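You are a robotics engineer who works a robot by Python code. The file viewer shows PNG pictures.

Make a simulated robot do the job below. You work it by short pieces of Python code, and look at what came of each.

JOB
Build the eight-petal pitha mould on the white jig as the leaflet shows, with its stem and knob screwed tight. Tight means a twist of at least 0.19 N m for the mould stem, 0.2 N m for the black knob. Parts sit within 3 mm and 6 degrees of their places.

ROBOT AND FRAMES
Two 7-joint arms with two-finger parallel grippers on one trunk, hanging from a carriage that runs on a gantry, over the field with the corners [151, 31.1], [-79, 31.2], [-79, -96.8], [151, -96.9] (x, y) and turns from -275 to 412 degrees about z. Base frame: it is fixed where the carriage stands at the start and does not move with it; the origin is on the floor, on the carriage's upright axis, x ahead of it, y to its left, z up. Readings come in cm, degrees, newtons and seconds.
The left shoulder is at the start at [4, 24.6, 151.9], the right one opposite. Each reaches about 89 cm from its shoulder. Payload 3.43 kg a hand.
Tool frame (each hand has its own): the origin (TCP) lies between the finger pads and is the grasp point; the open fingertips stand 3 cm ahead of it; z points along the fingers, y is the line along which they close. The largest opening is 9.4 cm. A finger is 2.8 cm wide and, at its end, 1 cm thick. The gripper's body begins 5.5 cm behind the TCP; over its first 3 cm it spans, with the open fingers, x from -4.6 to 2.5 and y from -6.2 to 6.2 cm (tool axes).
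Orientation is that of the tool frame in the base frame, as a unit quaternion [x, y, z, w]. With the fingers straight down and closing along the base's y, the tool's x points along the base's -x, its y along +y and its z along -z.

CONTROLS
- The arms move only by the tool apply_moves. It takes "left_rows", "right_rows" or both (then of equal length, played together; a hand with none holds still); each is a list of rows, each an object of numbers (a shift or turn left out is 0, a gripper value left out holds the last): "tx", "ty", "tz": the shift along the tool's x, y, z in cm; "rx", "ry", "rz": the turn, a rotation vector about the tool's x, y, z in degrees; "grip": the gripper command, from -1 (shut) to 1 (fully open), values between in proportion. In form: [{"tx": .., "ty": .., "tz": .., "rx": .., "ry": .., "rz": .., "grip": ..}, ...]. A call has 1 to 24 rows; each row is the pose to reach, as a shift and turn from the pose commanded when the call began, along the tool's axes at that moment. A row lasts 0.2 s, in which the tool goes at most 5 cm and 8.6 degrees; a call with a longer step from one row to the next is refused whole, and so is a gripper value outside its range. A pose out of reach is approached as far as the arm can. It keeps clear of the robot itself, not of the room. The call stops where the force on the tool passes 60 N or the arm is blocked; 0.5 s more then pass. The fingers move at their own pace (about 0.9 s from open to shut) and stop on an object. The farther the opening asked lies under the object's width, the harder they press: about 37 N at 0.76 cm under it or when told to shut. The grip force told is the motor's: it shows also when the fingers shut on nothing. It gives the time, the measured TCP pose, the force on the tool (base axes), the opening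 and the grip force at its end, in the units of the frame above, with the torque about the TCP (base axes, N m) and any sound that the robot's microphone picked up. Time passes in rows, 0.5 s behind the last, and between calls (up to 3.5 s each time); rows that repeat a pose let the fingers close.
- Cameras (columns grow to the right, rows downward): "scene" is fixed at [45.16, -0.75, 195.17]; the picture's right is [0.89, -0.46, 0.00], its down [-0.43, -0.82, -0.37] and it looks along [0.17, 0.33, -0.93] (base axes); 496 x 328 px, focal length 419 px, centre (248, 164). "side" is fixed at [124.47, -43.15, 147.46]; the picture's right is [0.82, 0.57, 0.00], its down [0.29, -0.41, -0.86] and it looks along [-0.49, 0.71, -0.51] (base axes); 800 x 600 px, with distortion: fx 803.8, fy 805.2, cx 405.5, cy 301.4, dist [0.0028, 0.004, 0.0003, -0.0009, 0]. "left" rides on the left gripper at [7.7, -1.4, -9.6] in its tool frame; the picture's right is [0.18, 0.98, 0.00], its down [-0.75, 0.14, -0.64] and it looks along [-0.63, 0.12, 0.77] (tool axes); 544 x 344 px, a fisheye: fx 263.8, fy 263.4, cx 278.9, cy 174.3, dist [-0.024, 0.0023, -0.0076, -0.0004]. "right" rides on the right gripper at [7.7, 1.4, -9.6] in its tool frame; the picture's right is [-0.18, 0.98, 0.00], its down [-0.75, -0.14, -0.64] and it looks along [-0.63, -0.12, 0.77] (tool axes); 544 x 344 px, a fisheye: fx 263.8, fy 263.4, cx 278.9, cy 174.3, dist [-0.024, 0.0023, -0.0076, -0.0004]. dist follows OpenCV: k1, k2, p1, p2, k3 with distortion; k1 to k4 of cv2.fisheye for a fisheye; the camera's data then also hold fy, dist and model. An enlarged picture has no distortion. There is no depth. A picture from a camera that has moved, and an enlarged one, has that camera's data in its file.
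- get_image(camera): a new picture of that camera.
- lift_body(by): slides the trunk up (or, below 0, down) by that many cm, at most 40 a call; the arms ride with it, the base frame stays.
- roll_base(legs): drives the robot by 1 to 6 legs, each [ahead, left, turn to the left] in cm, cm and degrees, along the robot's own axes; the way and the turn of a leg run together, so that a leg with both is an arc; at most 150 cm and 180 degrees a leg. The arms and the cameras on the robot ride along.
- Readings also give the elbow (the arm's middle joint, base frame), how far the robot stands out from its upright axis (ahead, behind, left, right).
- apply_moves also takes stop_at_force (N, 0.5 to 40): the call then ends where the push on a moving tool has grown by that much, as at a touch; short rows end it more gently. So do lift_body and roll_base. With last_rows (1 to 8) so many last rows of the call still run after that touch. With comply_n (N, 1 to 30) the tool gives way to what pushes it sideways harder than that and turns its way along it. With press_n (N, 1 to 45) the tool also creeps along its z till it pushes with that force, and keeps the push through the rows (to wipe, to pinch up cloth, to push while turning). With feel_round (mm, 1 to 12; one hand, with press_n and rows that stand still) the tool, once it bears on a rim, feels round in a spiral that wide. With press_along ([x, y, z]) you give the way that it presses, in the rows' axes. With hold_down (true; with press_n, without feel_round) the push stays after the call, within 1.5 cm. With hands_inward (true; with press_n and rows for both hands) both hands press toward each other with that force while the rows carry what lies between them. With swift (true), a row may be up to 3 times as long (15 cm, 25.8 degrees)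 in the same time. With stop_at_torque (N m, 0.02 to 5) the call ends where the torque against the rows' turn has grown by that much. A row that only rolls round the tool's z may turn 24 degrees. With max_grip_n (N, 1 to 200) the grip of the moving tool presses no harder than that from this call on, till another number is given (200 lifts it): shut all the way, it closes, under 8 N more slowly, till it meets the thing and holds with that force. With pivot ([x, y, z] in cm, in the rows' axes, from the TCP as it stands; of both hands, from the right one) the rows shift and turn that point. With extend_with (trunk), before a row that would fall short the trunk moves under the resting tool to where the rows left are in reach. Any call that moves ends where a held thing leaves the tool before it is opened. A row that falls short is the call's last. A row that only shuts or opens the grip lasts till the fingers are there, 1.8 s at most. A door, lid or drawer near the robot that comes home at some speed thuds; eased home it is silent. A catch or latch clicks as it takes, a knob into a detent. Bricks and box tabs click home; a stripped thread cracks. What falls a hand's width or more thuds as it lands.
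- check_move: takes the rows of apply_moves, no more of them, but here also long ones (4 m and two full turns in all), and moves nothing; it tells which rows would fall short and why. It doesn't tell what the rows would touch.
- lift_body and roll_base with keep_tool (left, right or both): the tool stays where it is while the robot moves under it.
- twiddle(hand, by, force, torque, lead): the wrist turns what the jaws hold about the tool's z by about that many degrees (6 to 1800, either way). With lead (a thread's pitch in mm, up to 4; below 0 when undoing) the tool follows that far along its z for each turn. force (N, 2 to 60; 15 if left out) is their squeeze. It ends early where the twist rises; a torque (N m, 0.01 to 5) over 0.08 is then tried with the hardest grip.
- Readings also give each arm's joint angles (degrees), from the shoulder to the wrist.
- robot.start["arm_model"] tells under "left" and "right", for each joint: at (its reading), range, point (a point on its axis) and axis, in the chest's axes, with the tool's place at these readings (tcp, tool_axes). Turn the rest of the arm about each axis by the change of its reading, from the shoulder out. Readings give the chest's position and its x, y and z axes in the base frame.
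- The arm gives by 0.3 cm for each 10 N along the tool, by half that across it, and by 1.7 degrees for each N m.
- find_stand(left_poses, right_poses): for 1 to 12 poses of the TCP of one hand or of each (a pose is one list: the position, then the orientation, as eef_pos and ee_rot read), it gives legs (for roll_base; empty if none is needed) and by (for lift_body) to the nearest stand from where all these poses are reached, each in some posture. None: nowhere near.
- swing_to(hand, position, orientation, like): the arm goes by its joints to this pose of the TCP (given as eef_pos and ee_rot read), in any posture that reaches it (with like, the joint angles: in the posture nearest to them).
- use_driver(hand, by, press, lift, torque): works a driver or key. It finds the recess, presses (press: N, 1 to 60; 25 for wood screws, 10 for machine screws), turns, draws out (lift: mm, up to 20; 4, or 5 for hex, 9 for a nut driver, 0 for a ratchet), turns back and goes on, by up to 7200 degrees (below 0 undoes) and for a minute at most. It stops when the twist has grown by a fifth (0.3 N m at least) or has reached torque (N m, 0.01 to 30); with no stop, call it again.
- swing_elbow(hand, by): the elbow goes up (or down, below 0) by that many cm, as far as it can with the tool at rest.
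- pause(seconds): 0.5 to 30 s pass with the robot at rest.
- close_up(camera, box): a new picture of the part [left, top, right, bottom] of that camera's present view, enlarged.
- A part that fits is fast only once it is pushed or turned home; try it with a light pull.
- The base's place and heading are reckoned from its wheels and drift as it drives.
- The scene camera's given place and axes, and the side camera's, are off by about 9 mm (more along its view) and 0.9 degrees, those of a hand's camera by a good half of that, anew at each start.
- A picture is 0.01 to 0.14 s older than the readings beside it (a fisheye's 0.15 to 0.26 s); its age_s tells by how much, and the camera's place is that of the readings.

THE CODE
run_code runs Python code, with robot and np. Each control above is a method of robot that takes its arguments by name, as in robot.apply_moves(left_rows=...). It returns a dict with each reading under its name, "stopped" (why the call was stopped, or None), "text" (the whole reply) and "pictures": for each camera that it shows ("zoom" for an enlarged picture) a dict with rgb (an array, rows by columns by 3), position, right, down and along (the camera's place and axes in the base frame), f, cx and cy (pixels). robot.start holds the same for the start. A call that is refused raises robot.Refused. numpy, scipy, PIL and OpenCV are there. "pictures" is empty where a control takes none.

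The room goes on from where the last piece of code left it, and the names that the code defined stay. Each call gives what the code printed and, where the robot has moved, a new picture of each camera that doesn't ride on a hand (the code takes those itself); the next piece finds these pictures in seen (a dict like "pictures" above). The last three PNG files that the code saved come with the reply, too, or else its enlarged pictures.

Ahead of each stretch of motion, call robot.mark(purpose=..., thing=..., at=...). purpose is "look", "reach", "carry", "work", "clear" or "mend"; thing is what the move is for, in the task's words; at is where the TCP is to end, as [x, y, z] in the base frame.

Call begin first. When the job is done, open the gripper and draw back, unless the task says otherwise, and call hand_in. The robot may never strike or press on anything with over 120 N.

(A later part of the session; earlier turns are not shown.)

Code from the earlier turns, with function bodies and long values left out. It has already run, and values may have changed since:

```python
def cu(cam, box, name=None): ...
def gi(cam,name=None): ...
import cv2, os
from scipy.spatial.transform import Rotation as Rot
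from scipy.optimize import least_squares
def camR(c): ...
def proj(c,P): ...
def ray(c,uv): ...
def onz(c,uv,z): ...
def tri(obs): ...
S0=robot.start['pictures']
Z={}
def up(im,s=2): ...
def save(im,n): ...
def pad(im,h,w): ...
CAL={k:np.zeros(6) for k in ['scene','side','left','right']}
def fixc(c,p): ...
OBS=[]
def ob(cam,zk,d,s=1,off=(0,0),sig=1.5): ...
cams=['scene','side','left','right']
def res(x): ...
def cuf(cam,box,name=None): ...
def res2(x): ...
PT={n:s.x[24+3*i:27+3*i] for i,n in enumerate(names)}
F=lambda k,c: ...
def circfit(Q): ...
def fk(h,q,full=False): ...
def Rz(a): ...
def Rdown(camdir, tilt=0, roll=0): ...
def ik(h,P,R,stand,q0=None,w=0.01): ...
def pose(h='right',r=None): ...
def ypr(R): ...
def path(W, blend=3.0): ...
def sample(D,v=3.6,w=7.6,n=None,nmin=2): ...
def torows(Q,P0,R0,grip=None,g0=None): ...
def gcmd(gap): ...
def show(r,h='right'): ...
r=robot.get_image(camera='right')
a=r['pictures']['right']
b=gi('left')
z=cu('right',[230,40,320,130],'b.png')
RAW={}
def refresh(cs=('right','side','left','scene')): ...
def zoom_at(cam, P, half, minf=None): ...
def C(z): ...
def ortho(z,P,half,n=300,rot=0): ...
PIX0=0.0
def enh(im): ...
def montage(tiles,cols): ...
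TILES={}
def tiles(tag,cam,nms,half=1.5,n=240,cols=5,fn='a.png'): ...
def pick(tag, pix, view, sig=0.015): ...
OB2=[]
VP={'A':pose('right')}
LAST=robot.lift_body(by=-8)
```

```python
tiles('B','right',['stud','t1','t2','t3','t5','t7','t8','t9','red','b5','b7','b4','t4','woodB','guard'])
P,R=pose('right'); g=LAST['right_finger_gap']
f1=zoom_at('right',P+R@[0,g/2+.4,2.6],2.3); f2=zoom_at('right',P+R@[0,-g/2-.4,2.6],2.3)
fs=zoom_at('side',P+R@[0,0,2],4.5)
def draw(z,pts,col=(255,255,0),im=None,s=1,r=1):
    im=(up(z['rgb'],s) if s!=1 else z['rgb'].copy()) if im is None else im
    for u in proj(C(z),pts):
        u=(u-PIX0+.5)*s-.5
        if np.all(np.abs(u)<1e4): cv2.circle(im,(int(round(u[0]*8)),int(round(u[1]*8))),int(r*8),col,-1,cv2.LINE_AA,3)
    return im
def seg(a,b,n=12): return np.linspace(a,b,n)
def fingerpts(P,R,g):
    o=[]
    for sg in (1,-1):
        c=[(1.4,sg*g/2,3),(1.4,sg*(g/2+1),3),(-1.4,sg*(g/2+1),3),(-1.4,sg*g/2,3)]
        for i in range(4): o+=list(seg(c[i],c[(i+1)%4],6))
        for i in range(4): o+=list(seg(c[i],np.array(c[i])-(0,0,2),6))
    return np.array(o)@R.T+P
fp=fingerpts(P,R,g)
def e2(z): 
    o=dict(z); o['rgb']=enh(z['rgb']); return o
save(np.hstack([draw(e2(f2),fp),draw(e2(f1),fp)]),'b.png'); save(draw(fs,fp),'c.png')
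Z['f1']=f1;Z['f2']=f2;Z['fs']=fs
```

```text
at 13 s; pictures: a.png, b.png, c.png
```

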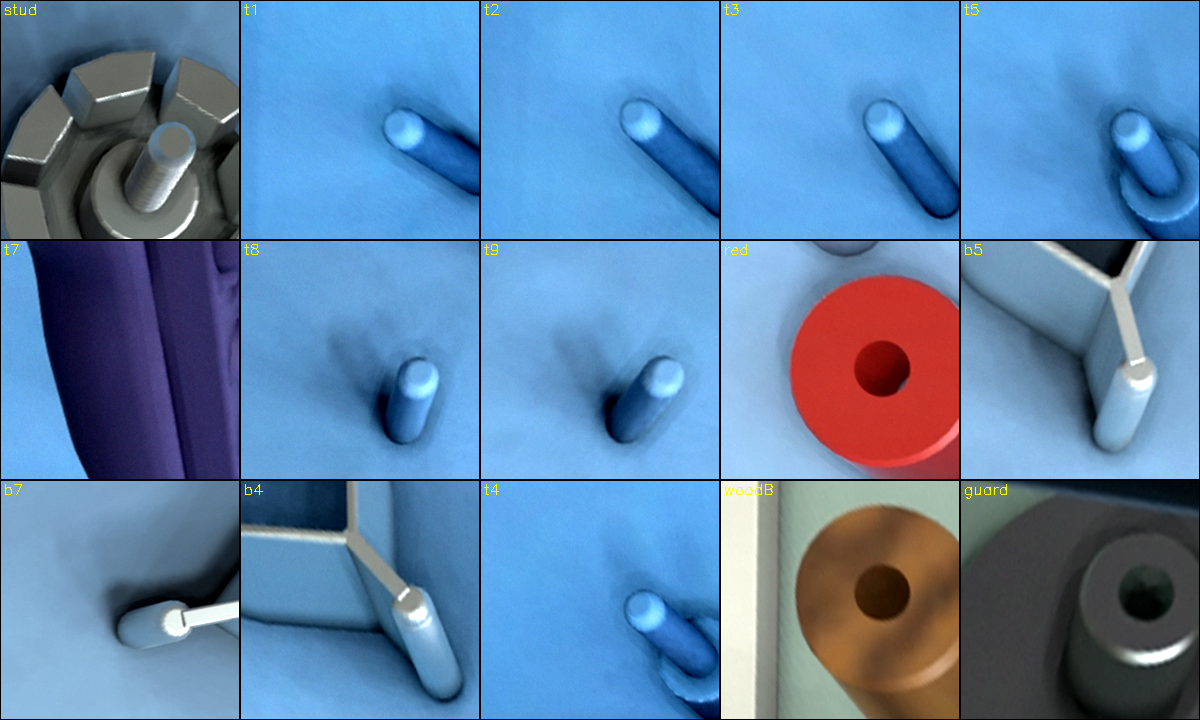

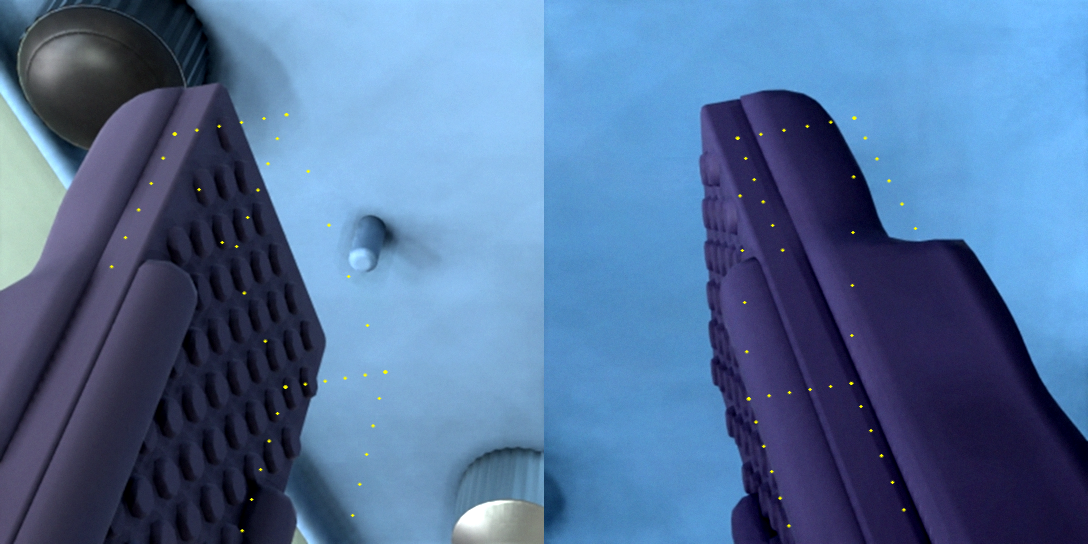

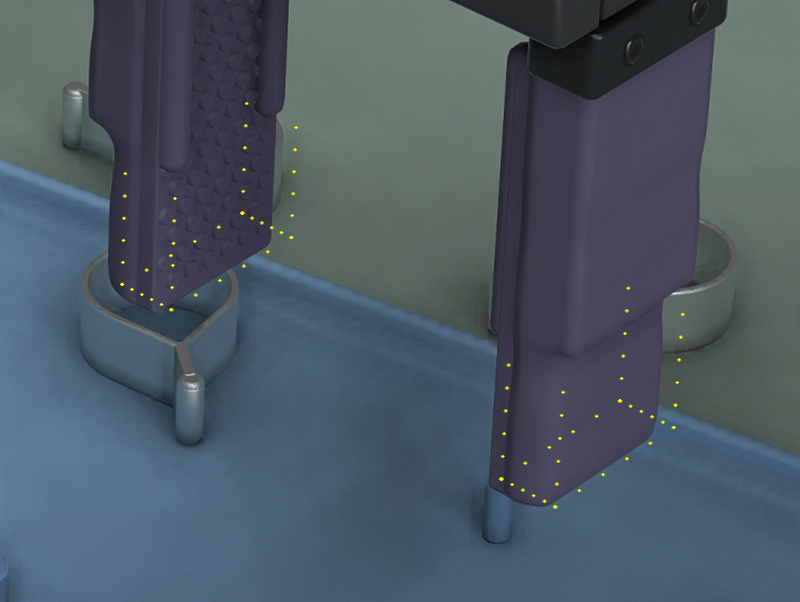

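```python
pick('B',[(172,141),(400,128),(637,118),(882,119),(1130,127),None,(419,374),(666,375),(882,368),(1139,370),(174,622),(410,602),(642,608),(882,592),(1146,592)],'B')
VP['B']=pose('right'); VP['S']=pose('right',robot.start); VP['SL']=pose('left',robot.start)
for v,c in [('A',TILES['A'][0][1]),('B',TILES['B'][0][1]),('S',S0['right'])]:
    P,R=VP[v]; print(v,R.T@(c['position']-P),(camR(c)@R).ravel())
strip=lambda z:{a:b for a,b in z.items() if a!='rgb'}
# finger observations: (cam, view, camdict, uv, sx, sy, gap, sigma px)
FO=[('right','B',strip(Z['f2']),(219,84),1,-1,6.41,1.5),('right','B',strip(Z['f2']),(326,345),-1,-1,6.41,2),('right','B',strip(Z['f1']),(158,105),1,1,6.41,1.5),
    ('side','B',strip(Z['fs']),(160,311),1,1,6.41,2),('side','B',strip(Z['fs']),(271,243),-1,1,6.41,2),('side','B',strip(Z['fs']),(490,487),1,-1,6.41,2)]
ALL=[(n,c,{'left':'SL','right':'S'}.get(c),strip(z),np.array(uv,float),sg) for n,c,z,uv,sg in OBS]
MOVED=set()
def bundle(verbose=True):
    global PT,VD,FP,DRIFT
    obs=ALL+OB2
    nm=sorted({o[0] for o in obs}); vs=sorted({o[2] for o in obs if o[2] and o[1] in('left','right')}|{f[1] for f in FO})
    ni={n:i for i,n in enumerate(nm)}; vi={v:i for i,v in enumerate(vs)}
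    o1=24; o2=o1+6*len(vs); o3=o2+3*len(nm)
    # precompute rays in the camera frame
    Rn=np.array([camR(o[3]) for o in obs]); pos=np.array([o[3]['position'] for o in obs],float)
    dc=np.array([camR(o[3])@ray(o[3],o[4]) for o in obs]); sg=np.array([o[5]/o[3]['f'] for o in obs])
    ci=np.array([cams.index(o[1]) for o in obs]); pi=np.array([ni[o[0]] for o in obs])
    hv=np.array([vi[o[2]] if o[1] in('left','right') else -1 for o in obs]); st=np.array([o[2] in('S','SL') for o in obs])
    ctr=np.array([VP[o[2]][0] if o[1] in('left','right') else np.zeros(3) for o in obs])
    def rs(x):
        Cc=x[:24].reshape(4,6); V=np.vstack([x[o1:o2].reshape(-1,6),np.zeros(6)]); Pp=x[o2:o3].reshape(-1,3); dr=x[o3:o3+3]; fp=x[o3+3:o3+6]
        X=Pp[pi].copy(); X[st]=(X[st]-(60,30,0))@Rz(dr[2]).T+(60+dr[0],30+dr[1],0)
        v=V[hv]; X=Rot.from_rotvec(np.radians(v[:,3:])).inv().apply(X-ctr-v[:,:3])+ctr
        q=np.einsum('nij,nj->ni',Rn,X-pos)-Cc[ci,:3]; q=Rot.from_rotvec(np.radians(Cc[ci,3:])).inv().apply(q)
        q/=np.linalg.norm(q,axis=1)[:,None]; r=[(np.cross(q,dc)/sg[:,None]).ravel()]
        for c,vw,z,uv,sx,sy,g,s_ in FO:
            P,R=VP[vw]; X=P+R@[sx*fp[0],sy*(g/2+fp[1]),fp[2]]
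            if c!='right': d=V[vi[vw]]; X=P+d[:3]+Rot.from_rotvec(np.radians(d[3:])).apply(X-P)
            r.append((proj(fixc(z,Cc[cams.index(c)]),X)[0]-uv)/s_)
        r.append((Cc/np.array([[1,1,1.2,.8,.8,.8]]*2+[[.35,.35,.35,.4,.4,.4]]*2)).ravel())
        r.append((V[:-1]/[.06,.06,.06,.1,.1,.1]).ravel()); r.append(dr/[1,1,1]); r.append((fp-[1.38,.03,3])/[.05,.05,.03])
        for grp in (['t1','t2','t3','t6','t7','t8','t9'],['washA','washB'],['woodA','woodB'],['b1','b2','b3','b6','b8'],['b4','b5','b7']):
            zs=Pp[[ni[g] for g in grp],2]; r.append((zs-zs.mean())/0.01)
        return np.concatenate(r)
    x0=np.concatenate([CAL[c] for c in cams]+[np.zeros(6*len(vs))]+[PT[n] for n in nm]+[[0,0,0,1.38,.03,3]])
    s=least_squares(rs,x0,loss='soft_l1',f_scale=1.5); x=s.x
    cov=np.linalg.inv(s.jac.T@s.jac); sd=np.sqrt(np.diag(cov))
    for i,c in enumerate(cams): CAL[c]=x[6*i:6*i+6].copy(); print(c,CAL[c],'+-',sd[6*i:6*i+6])
    VD={v:x[o1+6*i:o1+6*i+6] for v,i in vi.items()}
    PT.update({n:x[o2+3*i:o2+3*i+3].copy() for n,i in ni.items()}); DRIFT=x[o3:o3+3]; FP=x[o3+3:]
    print('drift',DRIFT,'finger',FP,'rms',np.sqrt(np.mean(s.fun**2)))
    e=np.linalg.norm(s.fun[:3*len(obs)].reshape(-1,3),axis=1)
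    print('worst',[(obs[i][0],obs[i][1],obs[i][2],round(e[i],1)) for i in np.argsort(-e)[:6]],'fing',s.fun[3*len(obs):3*len(obs)+2*len(FO)].round(1))
    for v in vs: print(' ',v,VD[v])
    if verbose:
        for n in nm: print(n,PT[n],sd[o2+3*ni[n]:o2+3*ni[n]+3])
bundle()
```

```text
A [ 7.672  1.286 -9.47 ] [-0.184  0.983 -0.001 -0.752 -0.142 -0.644 -0.633 -0.118  0.765]
B [ 7.579  1.379 -9.331] [-0.184  0.983  0.001 -0.754 -0.14  -0.641 -0.63  -0.118  0.767]
S [ 7.48  1.49 -9.64] [-0.183  0.983 -0.001 -0.753 -0.141 -0.642 -0.632 -0.117  0.767]
scene [ 0.117  0.797 -1.338  0.165 -1.422  1.093] +- [0.539 0.452 0.401 0.219 0.25  0.138]
side [ 0.065 -0.109 -0.507  0.722  0.363 -0.411] +- [0.28  0.189 0.362 0.106 0.164 0.091]
left [-0.103  0.236 -1.178 -0.311  0.439  0.101] +- [0.215 0.192 0.177 0.238 0.186 0.155]
right [ 0.368  0.336  0.3    0.097 -0.265 -0.269] +- [0.036 0.047 0.09  0.145 0.14  0.111]
drift [0.077 0.302 0.225] finger [1.388 0.092 3.004] rms 0.5004757732177618
worst [('t1', 'left', 'SL', np.float64(2.8)), ('woodB', 'left', 'SL', np.float64(2.2)), ('t2', 'left', 'SL', np.float64(1.7)), ('woodA', 'right', 'S', np.float64(1.5)), ('b2', 'scene', None, np.float64(1.5)), ('t1', 'right', 'S', np.float64(1.4))] fing [ 0.4 -0.5 -0.9  0.2 -0.2  1.3 -3.4  1.   0.1 -0.2 -0.5 -0.2]
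  A [-0.008  0.023 -0.027 -0.051 -0.062  0.047]
  AL [ 0.039  0.028  0.002 -0.006  0.004 -0.011]
  B [-0.029 -0.051  0.008 -0.018  0.063  0.057]
  S [ 0.023 -0.042  0.001 -0.025 -0.04  -0.04 ]
  SL [-0.024  0.04   0.013  0.02  -0.015  0.021]
b1 [44.507 24.107 81.284] [0.157 0.126 0.108]
b2 [66.062 48.836 81.285] [0.114 0.135 0.108]
b3 [76.523 47.849 81.285] [0.097 0.134 0.108]
b4 [74.05  40.546 81.924] [0.076 0.101 0.105]
b5 [89.059 36.16  81.925] [0.067 0.087 0.105]
b6 [107.521  46.306  81.285] [0.135 0.15  0.108]
b7 [92.616 22.864 81.924] [0.069 0.08  0.105]
b8 [88.53  12.228 81.286] [0.083 0.102 0.108]
bush [78.18  14.271 81.267] [0.081 0.102 0.132]
cap [71.139 20.391 81.646] [0.081 0.091 0.113]
guard [90.889 49.73  80.89 ] [0.092 0.148 0.136]
peg [40.756 37.627 82.952] [0.162 0.131 0.111]
red [68.002 31.768 81.429] [0.087 0.091 0.122]
stem [ 93.49   41.148 102.809] [0.088 0.133 0.111]
stud [86.365 26.872 84.602] [0.054 0.072 0.117]
t1 [60.422 34.112 81.744] [0.108 0.096 0.102]
t2 [60.331 41.199 81.75 ] [0.113 0.111 0.102]
t3 [66.98  41.212 81.747] [0.092 0.104 0.102]
t4 [67.017 34.154 82.399] [0.095 0.098 0.122]
t5 [73.647 34.196 82.37 ] [0.072 0.09  0.123]
t6 [80.198 41.262 81.748] [0.087 0.116 0.102]
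t7 [80.277 34.172 81.747] [0.06  0.081 0.102]
t8 [86.889 34.178 81.746] [0.062 0.081 0.102]
t9 [93.496 34.171 81.746] [0.078 0.084 0.102]
washA [54.634 20.345 80.176] [0.128 0.114 0.118]
washB [97.047 50.011 80.175] [0.116 0.155 0.119]
woodA [49.147 15.348 83.463] [0.146 0.124 0.101]
woodB [58.758 51.049 83.463] [0.123 0.136 0.1  ]
at 13 s; pictures: none, as the robot has not moved
```

```python
az=np.radians(10.6); tl=np.radians(40)
Rm=np.array([[-np.sin(az),np.cos(az),0],[-np.cos(tl)*np.cos(az),-np.cos(tl)*np.sin(az),-np.sin(tl)],[-np.sin(tl)*np.cos(az),-np.sin(tl)*np.sin(az),np.cos(tl)]])
MNT=np.array([7.66,1.43,-9.58])
def cpose(c):
    R=camR(c).T@Rm; return np.array(c['position'])-R@MNT,R
for v,c in [('A',TILES['A'][0][1]),('B',TILES['B'][0][1]),('S',S0['right'])]:
    print(v,VP[v][0],ypr(VP[v][1]),cpose(c)[0],ypr(cpose(c)[1])); VP[v]=cpose(c)
bundle(False)
print({k:PT[k] for k in ['stud','peg','b1','b5','washA']})
from scipy.ndimage import map_coordinates, gaussian_filter
def circ(r,z,n=48,a0=0,a1=360,c=(0,0)):
    a=np.radians(np.linspace(a0,a1,n,endpoint=(a1-a0<360)))
    return np.stack([c[0]+r*np.cos(a),c[1]+r*np.sin(a),z+0*a],1),np.stack([-np.sin(a),np.cos(a),0*a],1)
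def line(a,b,n=6,m=.12):
    a=np.array(a,float); b=np.array(b,float); t=np.linspace(m,1-m,n)[:,None]
    return a+t*(b-a),np.tile((b-a)/np.linalg.norm(b-a),(n,1))
def cat(L): return np.vstack([l[0] for l in L]),np.vstack([l[1] for l in L])
def place(M,P,R): return M[0]@R.T+P,M[1]@R.T
def efit(model,x0,views,free=None,rng=(.15,.08,.04,.03),prior=None,minc=1.0,quiet=False):
    # model(x,z)->(points,tangents) in the base frame; rng: search ranges in cm
    x=np.array(x0,float); free=list(range(len(x))) if free is None else list(free); x0=x.copy()
    ims=[gaussian_filter(z['rgb'].astype(float),(1.,1.,0)) for z in views]; cs=[C(z) for z in views]
    for rg in rng:
        D=[]
        for z,c,im in zip(views,cs,ims):
            Pm,Tm=model(x,z); u=proj(c,Pm); t=proj(c,Pm+.01*Tm)-u; t/=np.linalg.norm(t,axis=1)[:,None]+1e-12; nr=t[:,::-1]*[1,-1]
            k=max(2.,rg*c['f']/np.mean((Pm-c['position'])@camR(c)[2])); s=np.arange(-k-1,k+1.01,.25)
            pr=0
            for dt in (-2,0,2):
                q=u[:,None]+s[None,:,None]*nr[:,None]+dt*t[:,None]-PIX0
                pr=pr+np.stack([map_coordinates(im[...,j],[q[...,1],q[...,0]],order=1,mode='nearest') for j in range(3)],-1)/3
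            g=np.linalg.norm(pr[:,8:]-pr[:,:-8],axis=2)/2; ss=s[4:-4]
            gw=g*np.exp(-.5*(ss/(k*1.0))**2); j=gw.argmax(1); H,W=im.shape[:2]
            # climb to the true local peak
            for it in range(8):
                jj=np.clip(np.stack([j-1,j,j+1],1),0,len(ss)-1); j=jj[np.arange(len(j)),np.take_along_axis(g,jj,1).argmax(1)]
            gm=g[np.arange(len(j)),j]
            ok=(gm>minc)&(j>0)&(j<len(ss)-1)&(u[:,0]>3)&(u[:,0]<W-4)&(u[:,1]>3)&(u[:,1]<H-4)
            D.append((ok,u+ss[j][:,None]*nr,nr,np.minimum(1,gm/(4*minc))**.5))
        def f(y):
            xx=x.copy(); xx[free]=y
            r=[(((proj(c,model(xx,z)[0])-e)*nr).sum(1)*w)[ok] for z,c,(ok,e,nr,w) in zip(views,cs,D)]
            if prior is not None: r.append(prior(xx))
            return np.concatenate(r)
        s_=least_squares(f,x[free],loss='cauchy',f_scale=max(.8,k/4),x_scale='jac'); x[free]=s_.x
    sd=np.sqrt(np.diag(np.linalg.pinv(s_.jac.T@s_.jac)))
    if not quiet: print('fit',x,'sd',sd,'n',[int(d[0].sum()) for d in D],'med',round(float(np.median(np.abs(s_.fun))),2),'inl',round(float(np.mean(np.abs(s_.fun)<1.5)),2))
    return x
def over(z,model,x,s=1,r=.8): return draw(e2(z),model(x,z)[0],s=s,r=r)
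P,R=pose('right')
hz=zoom_at('right',PT['stud']-(0,0,2.3),2.6); Z['hubB']=hz
save(enh(ortho(hz,PT['stud']-(0,0,2.2),2.5,1000)),'a.png'); save(up(enh(hz['rgb'])),'b.png'); print(PT['stud'],hz['f'])
```

```text
A [ 85.35  27.2  104.78] [-98.922   0.      0.   ] [ 85.487  27.182 104.682] [-98.93   -0.094  -0.045]
B [85.41 27.25 96.98] [-98.922  -0.162  -0.013] [85.471 27.305 96.718] [-98.899  -0.055   0.014]
S [ 53.31   0.94 104.71] [-180.    0.    0.] [ 53.486   1.019 104.764] [-179.945    0.032   -0.07 ]
scene [ 0.12   0.824 -1.196  0.159 -1.419  1.086] +- [0.539 0.453 0.401 0.219 0.25  0.136]
side [ 0.148  0.106 -0.483  0.721  0.354 -0.413] +- [0.277 0.19  0.362 0.106 0.162 0.091]
left [-0.107  0.125 -0.98  -0.282  0.446  0.103] +- [0.215 0.186 0.176 0.234 0.185 0.153]
right [ 0.327  0.227  0.519  0.106 -0.266 -0.28 ] +- [0.036 0.047 0.091 0.145 0.139 0.109]
drift [0.103 0.249 0.219] finger [1.391 0.097 3.002] rms 0.49129973132273025
worst [('t1', 'left', 'SL', np.float64(2.9)), ('woodB', 'left', 'SL', np.float64(2.2)), ('t2', 'left', 'SL', np.float64(1.7)), ('b2', 'scene', None, np.float64(1.5)), ('woodA', 'right', 'S', np.float64(1.5)), ('t1', 'right', 'S', np.float64(1.4))] fing [ 0.4 -0.4 -0.8  0.2 -0.2  1.2 -3.5  1.   0.1 -0.1 -0.4 -0.2]
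  A [-0.007  0.025 -0.023 -0.05  -0.062  0.044]
  AL [ 0.037  0.027  0.001 -0.005  0.005 -0.008]
  B [-0.029 -0.051  0.005 -0.019  0.061  0.052]
  S [ 0.024 -0.038  0.003 -0.02  -0.043 -0.042]
  SL [-0.025  0.037  0.012  0.019 -0.014  0.019]
{'stud': array([86.43 , 26.917, 84.331]), 'peg': array([40.769, 37.679, 82.68 ]), 'b1': array([44.525, 24.144, 81.009]), 'b5': array([89.126, 36.215, 81.652]), 'washA': array([54.663, 20.379, 79.9  ])}
[86.43  26.917 84.331] 2029.4
at 13 s; pictures: a.png, b.png
```

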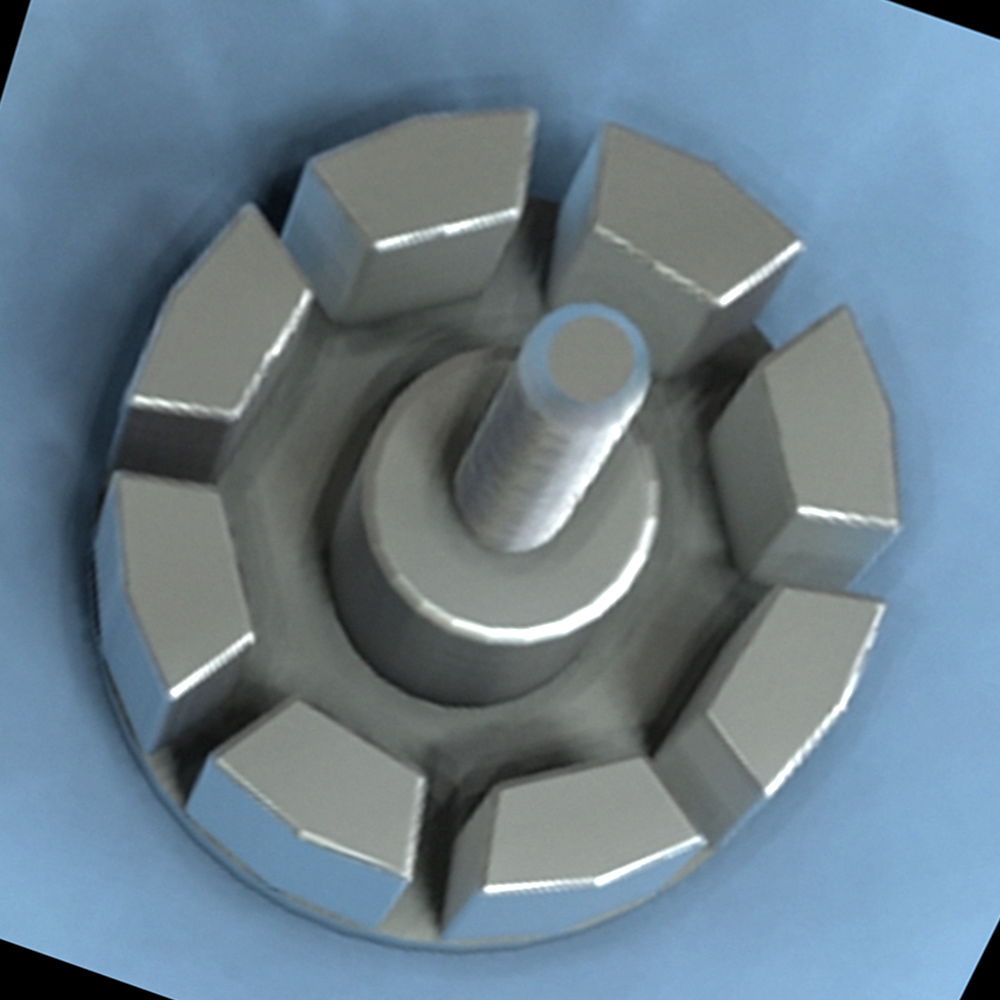

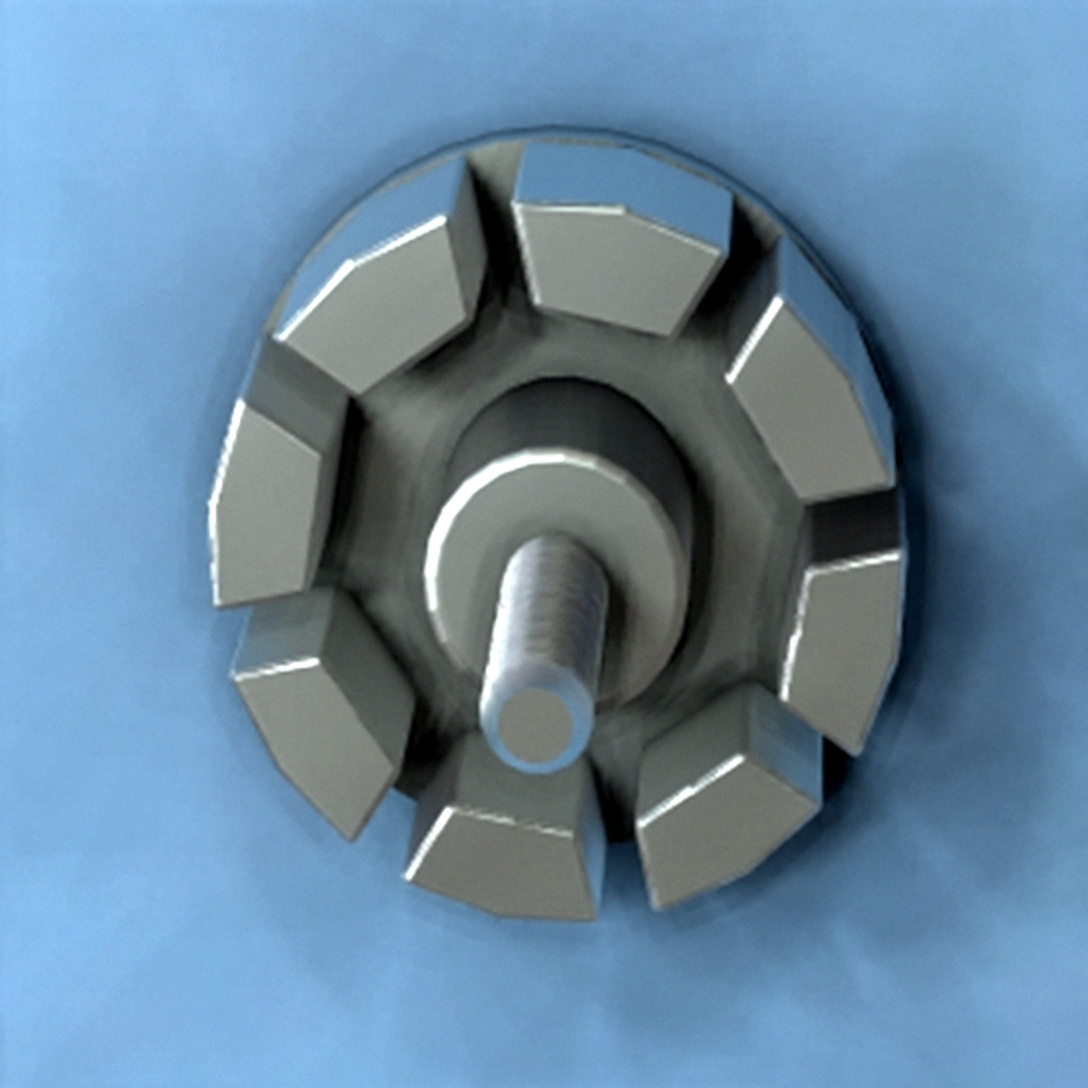

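```python
def hubM(ri=1.5,ro=2.0,w=.175,zb=-.05,rb=.75,hs=2.2,rt=.22,stud=True,boss=True):
    L=[]
    for k in range(8):
        R1=Rz(45*k); R2=Rz(45*k+45); Rh=Rz(45*k+22.5)
        a=R1@[np.sqrt(ri**2-w*w),w,0]; b=R1@[np.sqrt(ro**2-w*w),w,0]; c=Rh@[ro,0,0]; d=R2@[np.sqrt(ro**2-w*w),-w,0]; e=R2@[np.sqrt(ri**2-w*w),-w,0]
        L+=[line(a,b,5,.15),line(b,c,4,.15),line(c,d,4,.15),line(d,e,5,.15),line(e,a,5,.15)]
    if boss: L.append(circ(rb,zb,30))
    if stud: L.append(circ(rt,hs,24))
    return cat(L)
def m_hub_full(x,z): return place(hubM(*x[4:11]),x[:3],Rz(x[3]))
hs=Z['hub_side']; hs['cam']='side'; hs2=zoom_at('side',PT['stud']-(0,0,2),3)
x=np.r_[PT['stud']-(0,0,2.2),35.2,1.5,2,.175,-.05,.75,2.2,.22]
x=efit(m_hub_full,x,[hz,hs2],free=[0,1,2,3],rng=(.08,.05))
x=efit(m_hub_full,x,[hz,hs2],rng=(.05,.04,.03))
save(over(hz,m_hub_full,x,2),'a.png'); 
im=over(hs2,m_hub_full,x); 
for h,col in [(1.4,(255,0,0)),(1.8,(0,255,0))]: im=draw(hs2,circ(2.0,x[2]-h,60,c=x[:2])[0],col,im)
save(im,'b.png'); XH=x
jz=zoom_at('left',PT['peg'],3); js=zoom_at('side',PT['peg'],3.)
save(np.hstack([enh(ortho(jz,PT['peg'],3,600)),enh(ortho(js,PT['peg'],3,600))]),'c.png')
```

```text
fit [86.456 26.903 82.131 35.248  1.5    2.     0.175 -0.05   0.75   2.2    0.22 ] sd [0.002 0.003 0.004 0.067] n [187, 137] med 1.52 inl 0.5
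fit [86.461 26.908 82.152 35.513  1.459  1.978  0.169 -0.139  0.746  2.159  0.202] sd [0.002 0.002 0.004 0.072 0.003 0.003 0.002 0.007 0.004 0.007 0.006] n [190, 129] med 0.73 inl 0.8
at 13 s; pictures: a.png, b.png, c.png
```

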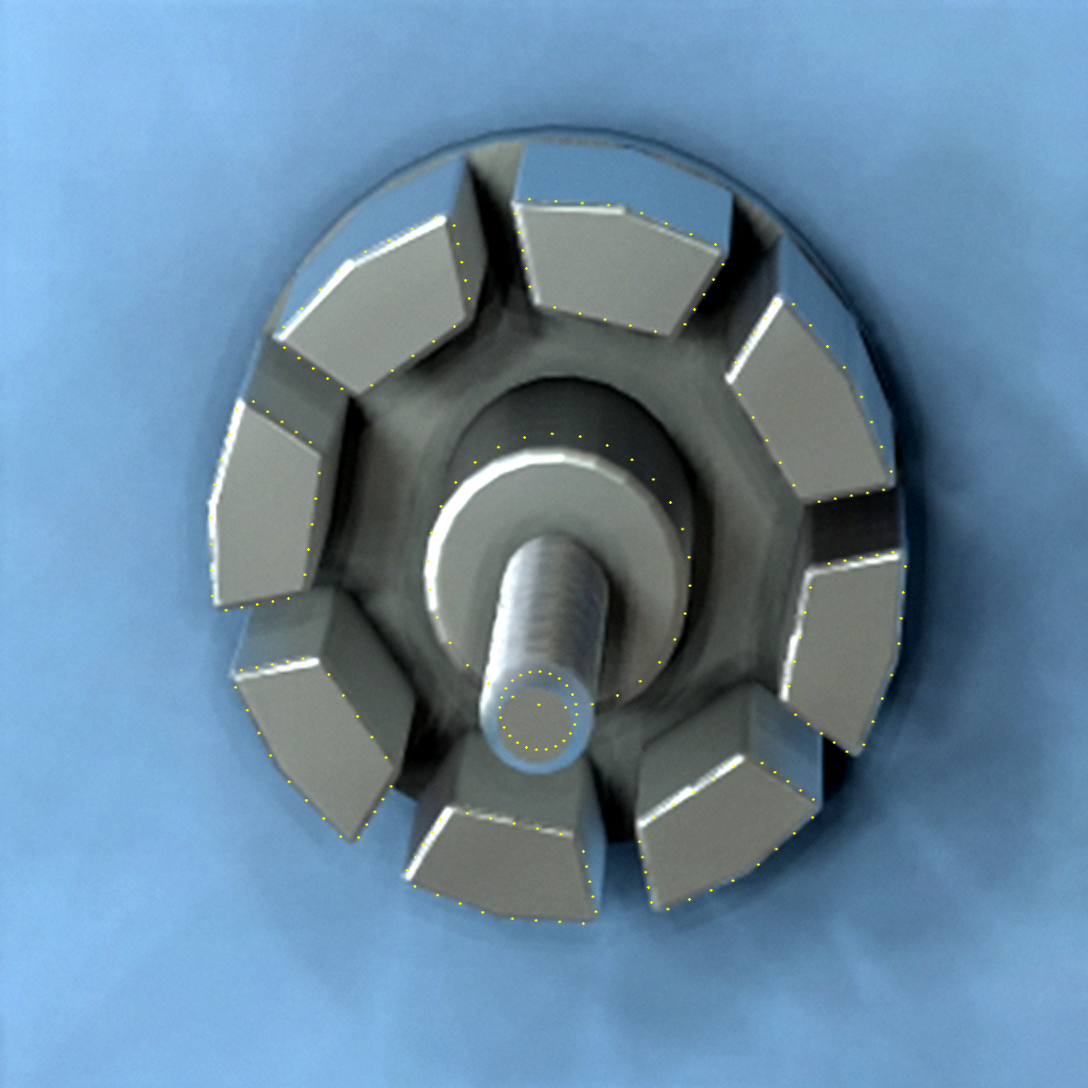

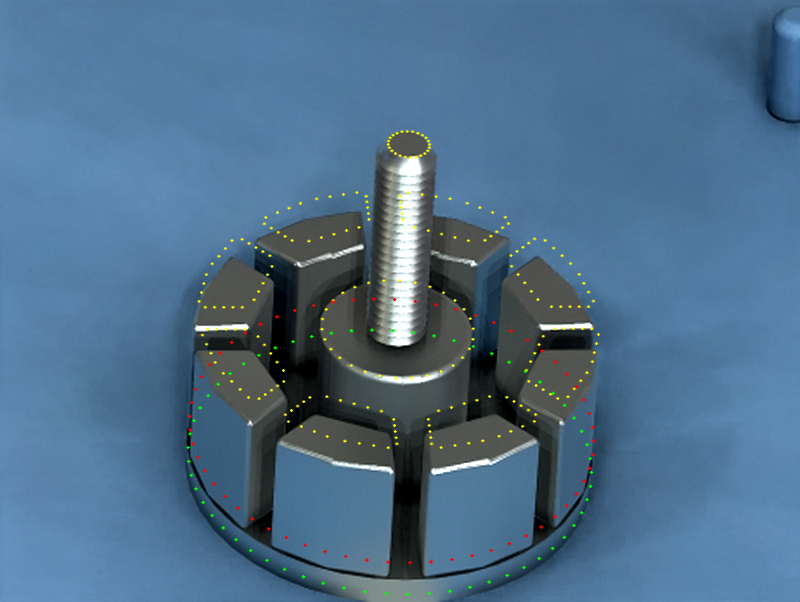

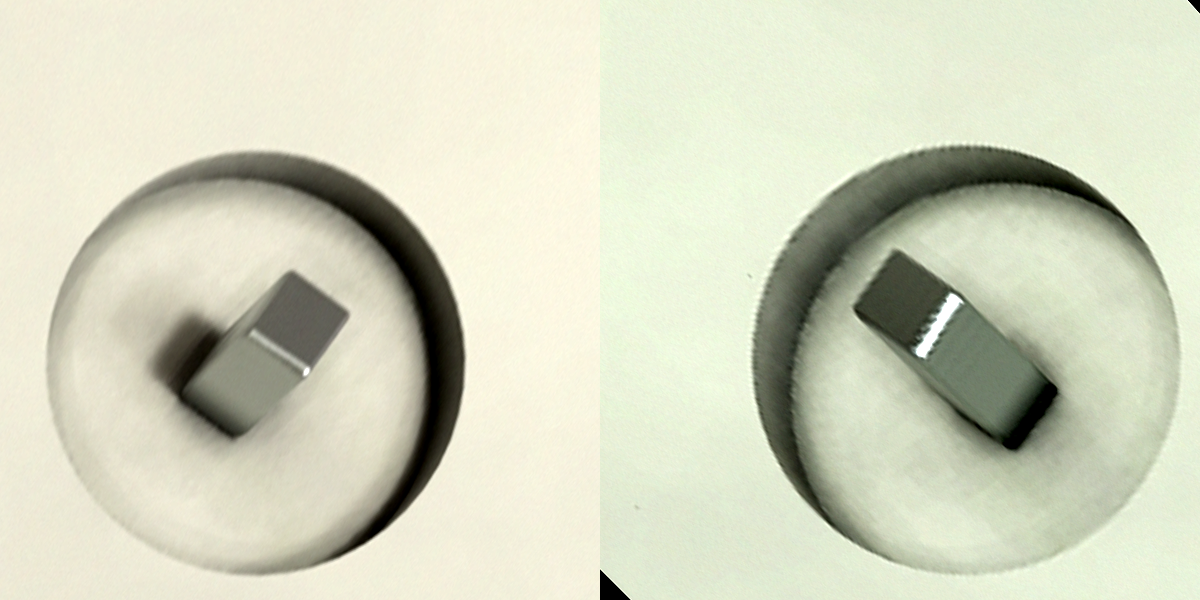

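```python
x=np.r_[XH[:2],81.93,35.3,1.48,1.99,.17,0,.75,2.4,.21]
x=efit(m_hub_full,x,[hz,hs2],free=[0,1,2,3],rng=(.08,.05))
x=efit(m_hub_full,x,[hz,hs2],rng=(.05,.04,.03)); XH=x
im=over(hs2,m_hub_full,x)
for h,col in [(1.4,(255,0,0)),(1.7,(0,255,0))]: im=draw(hs2,circ(2.0,x[2]-h,60,c=x[:2])[0],col,im)
save(im,'b.png')
tiles('SD','side',['stud','t1','t2','t3','t8','t9','red','b5','b7','cap','bush','woodA','woodB','peg','guard','washB','b1','b8','stem','b6'],half=1.2)
tiles('BL','left',['peg','t1','t2','woodB','b2'],fn='c.png'); VP['BL']=pose('left')
```

```text
fit [86.453 26.934 81.884 35.691  1.48   1.99   0.17   0.     0.75   2.4    0.21 ] sd [0.002 0.003 0.003 0.077] n [158, 219] med 1.76 inl 0.46
fit [86.431 26.926 81.853 35.635  1.432  2.01   0.163  0.108  0.754  2.434  0.199] sd [0.002 0.003 0.003 0.066 0.003 0.002 0.002 0.007 0.003 0.004 0.003] n [108, 230] med 0.58 inl 0.85
at 13 s; pictures: b.png, a.png, c.png
```

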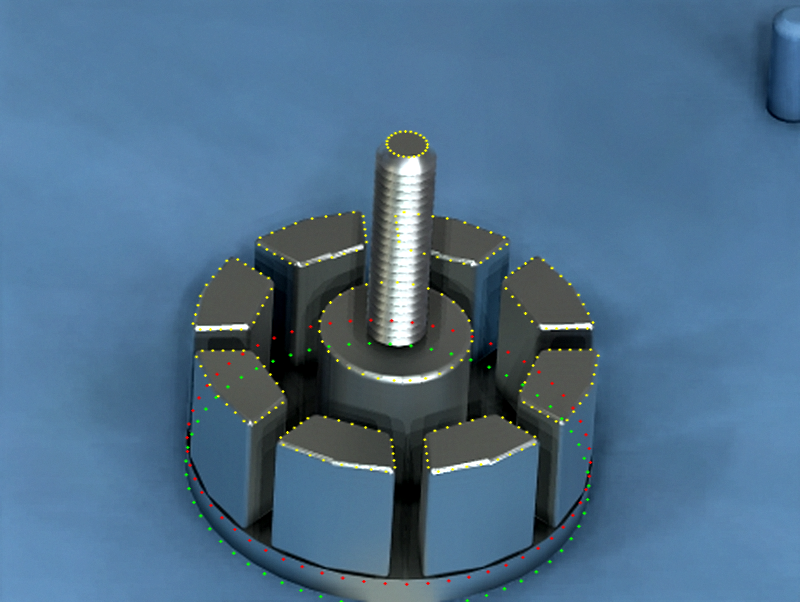

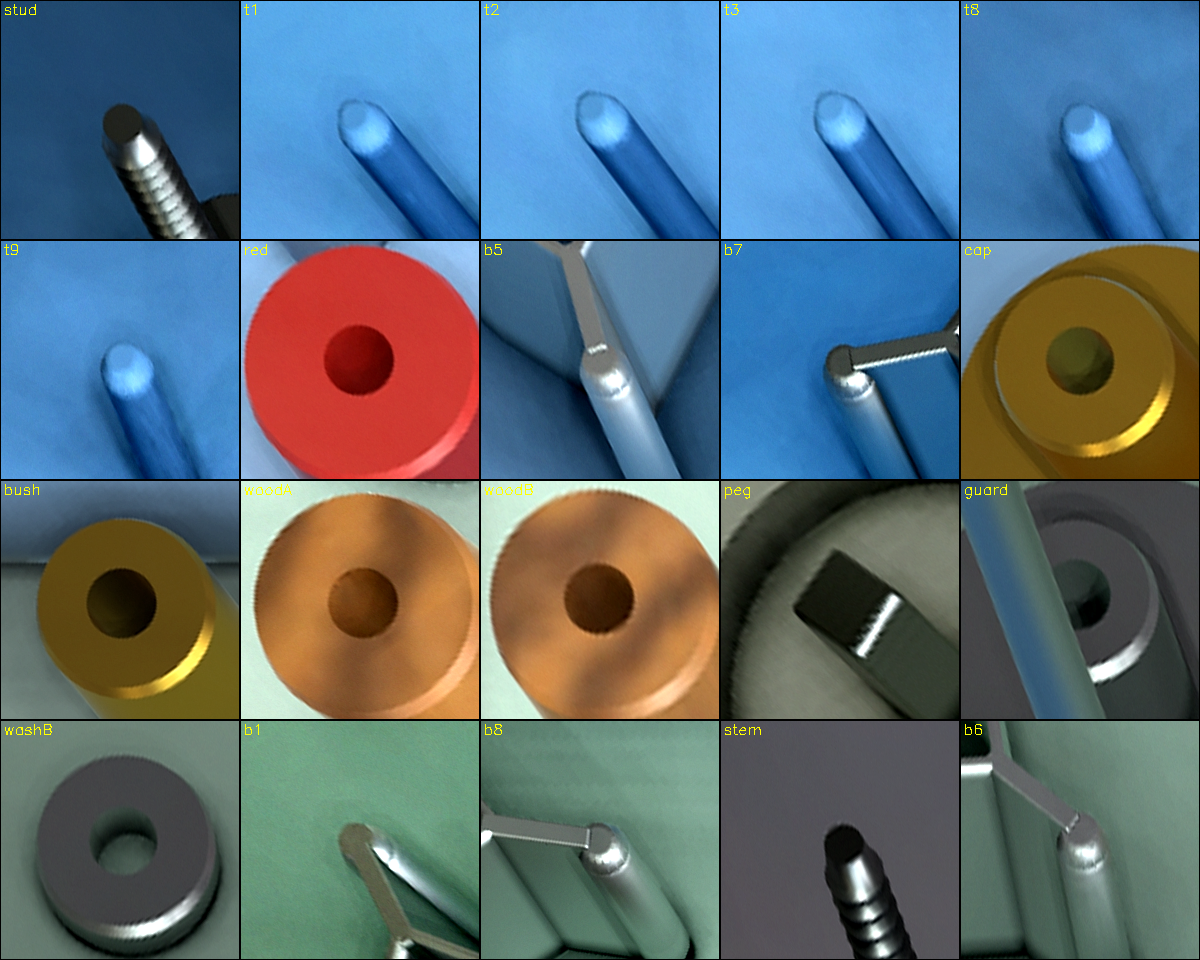

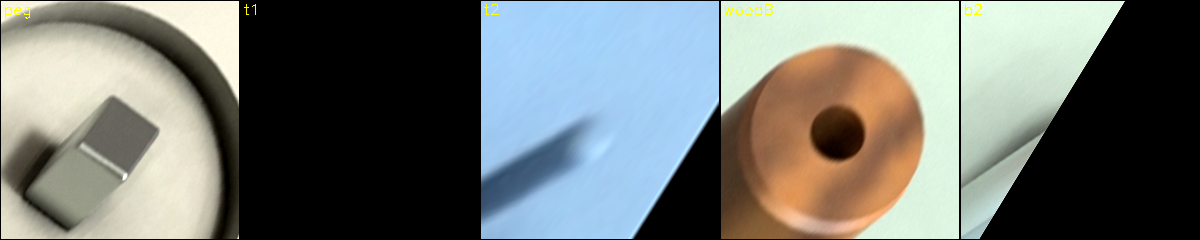

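```python
pick('SD',[(121,123),(359,119),(598,111),(837,110),(1081,121),(123,360),(358,360),(601,360),(843,361),(1079,360),(121,602),(362,602),(599,598),(845,602),(1076,594),(123,841),(355,840),(598,840),(844,843),(1080,830)],None,sig=.02)
pick('BL',[(119,136),None,None,(837,132),None],'BL')
done={t[0] for t in TILES['SD']}
ALL=[o for o in ALL if not(o[1]=='side' and o[0] in done) and not(o[2]=='SL' and o[0] in('t1','t2','woodB'))]
bundle(False)
x=efit(m_hub_full,XH,[hz,hs2],free=[0,1,2,3],rng=(.08,.05)); x=efit(m_hub_full,x,[hz,hs2],rng=(.05,.04,.03)); XH=x
def now(h='right'):
    # TCP pose: mean of the arm's reading and the hand camera's
    RAW[h]=gi(h); P,R=pose(h)
    if h=='right':
        Pc,Rc=cpose(RAW[h]); return .3*P+.7*Pc,Rc
    return P,R
def go(W,grip=None,g0=None,v=3.6,w=7.6,blend=3.,n=None,hold=0,check=True,base=None,**kw):
    global LAST
    P,R=now() if base is None else base; y=ypr(R); W=[list(a)+[0]*(6-len(a)) for a in W]
    y[0]=y[0]+360*round((CD-y[0])/360)
    Q=sample(path([np.r_[P,y]]+W,blend),v,w,n); rows=torows(Q,P,R,grip,g0); rows+=[rows[-1]]*hold
    if check:
        t=robot.check_move(right_rows=rows)['text']
        if 'short' in t: print('CHECK:',t); return None
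    LAST=robot.apply_moves(right_rows=rows,**kw); globals()['CD']=W[-1][3]; show(LAST); return LAST
CD=-99
robot.mark(purpose='reach',thing='hub',at=[XH[0],XH[1],83.7])
go([[XH[0],XH[1],88.5,XH[3]-135]])
print(LAST['text']); P,R=now(); print(P,ypr(R),cpose(RAW['right'])[0])
refresh(); VP['C']=cpose(RAW['right'])
tiles('C','right',['stud','t8','t9','t7','t5','b5','b7','red','b4','t6'],half=1.2)
hz2=zoom_at('right',XH[:3],2.7)
x=efit(m_hub_full,XH,[hz2],free=[0,1,2,3],rng=(.15,.08,.05,.03)); save(over(hz2,m_hub_full,x,2),'b.png')
```

```text
scene [ 0.09   0.933 -1.072  0.203 -1.379  1.05 ] +- [0.502 0.388 0.379 0.187 0.231 0.137]
side [ 0.19  -0.008 -0.373  0.642  0.339 -0.432] +- [0.236 0.132 0.336 0.07  0.138 0.079]
left [-0.06   0.37  -0.878  0.214  0.372  0.101] +- [0.209 0.184 0.173 0.225 0.17  0.143]
right [ 0.35   0.227  0.506  0.106 -0.346 -0.33 ] +- [0.032 0.04  0.075 0.118 0.126 0.109]
drift [0.028 0.249 0.145] finger [1.393 0.1   3.003] rms 0.46970686396678707
worst [('t3', 'side', None, np.float64(1.8)), ('t1', 'right', 'S', np.float64(1.6)), ('woodA', 'right', 'S', np.float64(1.5)), ('t2', 'side', None, np.float64(1.4)), ('b4', 'scene', None, np.float64(1.3)), ('t8', 'scene', None, np.float64(1.3))] fing [ 0.4 -0.5 -0.8  0.1 -0.3  1.4 -3.7  0.9  0.  -0.4 -0.4 -0. ]
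  A [-0.013  0.028 -0.029 -0.059 -0.088  0.049]
  AL [ 0.038 -0.019 -0.005 -0.023 -0.014  0.017]
  B [-0.016 -0.057  0.003 -0.018  0.05   0.055]
  BL [-0.007  0.051  0.024  0.018  0.009 -0.032]
  S [ 0.022 -0.034  0.007 -0.008 -0.042 -0.044]
  SL [-0.022  0.033 -0.002  0.021  0.016  0.024]
fit [86.449 26.921 81.854 35.657  1.432  2.01   0.163  0.108  0.754  2.434  0.199] sd [0.002 0.002 0.003 0.055] n [116, 236] med 0.63 inl 0.7
fit [86.452 26.914 81.858 35.675  1.429  2.008  0.162  0.113  0.755  2.435  0.199] sd [0.002 0.003 0.003 0.066 0.003 0.003 0.002 0.006 0.004 0.004 0.003] n [99, 225] med 0.54 inl 0.88
t 14.1 P [86.39 26.88 88.54] ypr [-99.41   0.     0.  ] F [0.4, 1.0, 0.5] T [0.02, -0.01, 0.02] gap 6.41 gf 0.0 q [45.5, 71.4, -98.9, 110.5, -43.4, -28.6, 137.9] stopped: None
clock: 14.1
left_eef_pos: [17.22, 25.35, 94.41]
left_ee_rot: [0.77, -0.638, -0.001, 0.0]
left_contact_force: [-0.7, -0.1, 0.6]
left_wrist_torque: [-0.02, 0.03, 0.02]
left_finger_gap: 9.38
left_gripper_force: 0.1
left_joint angles: [-9.7, 0.5, 7.5, 109.8, 9.6, -100.4, -16.8]
left_elbow: [29.24, -8.74, 109.97]
right_eef_pos: [86.39, 26.88, 88.54]
right_ee_rot: [-0.647, 0.763, 0.0, 0.0]
right_contact_force: [0.4, 1.0, 0.5]
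right_wrist_torque: [0.02, -0.01, 0.02]
right_finger_gap: 6.41
right_gripper_force: 0.0
right_joint angles: [45.5, 71.4, -98.9, 110.5, -43.4, -28.6, 137.9]
right_elbow: [107.03, 18.37, 133.92]
right joints allow a turn about the tool's z of: [30.0, -320.0]
trunk travel left (down, up): [-59.2, 18.9]
robot x, y, heading: [54.7, -5.22, 100.9]
stands out: [41.7, 9.4, 37.3, 63.0]
chest position: [54.58, -5.11, 144.0]
chest axes: [[-0.1855, 0.9826, 0.0], [-0.9826, -0.1855, 0.0], [0.0, 0.0, 1.0]]
[86.489 26.9   88.452] [-99.4     0.068   0.128] [86.531 26.909 88.414]
fit [86.471 26.923 81.812 35.55   1.429  2.008  0.162  0.113  0.755  2.435  0.199] sd [0.003 0.007 0.015 0.071] n [207] med 0.42 inl 0.87
at 14 s; pictures: scene, side, a.png, b.png
```

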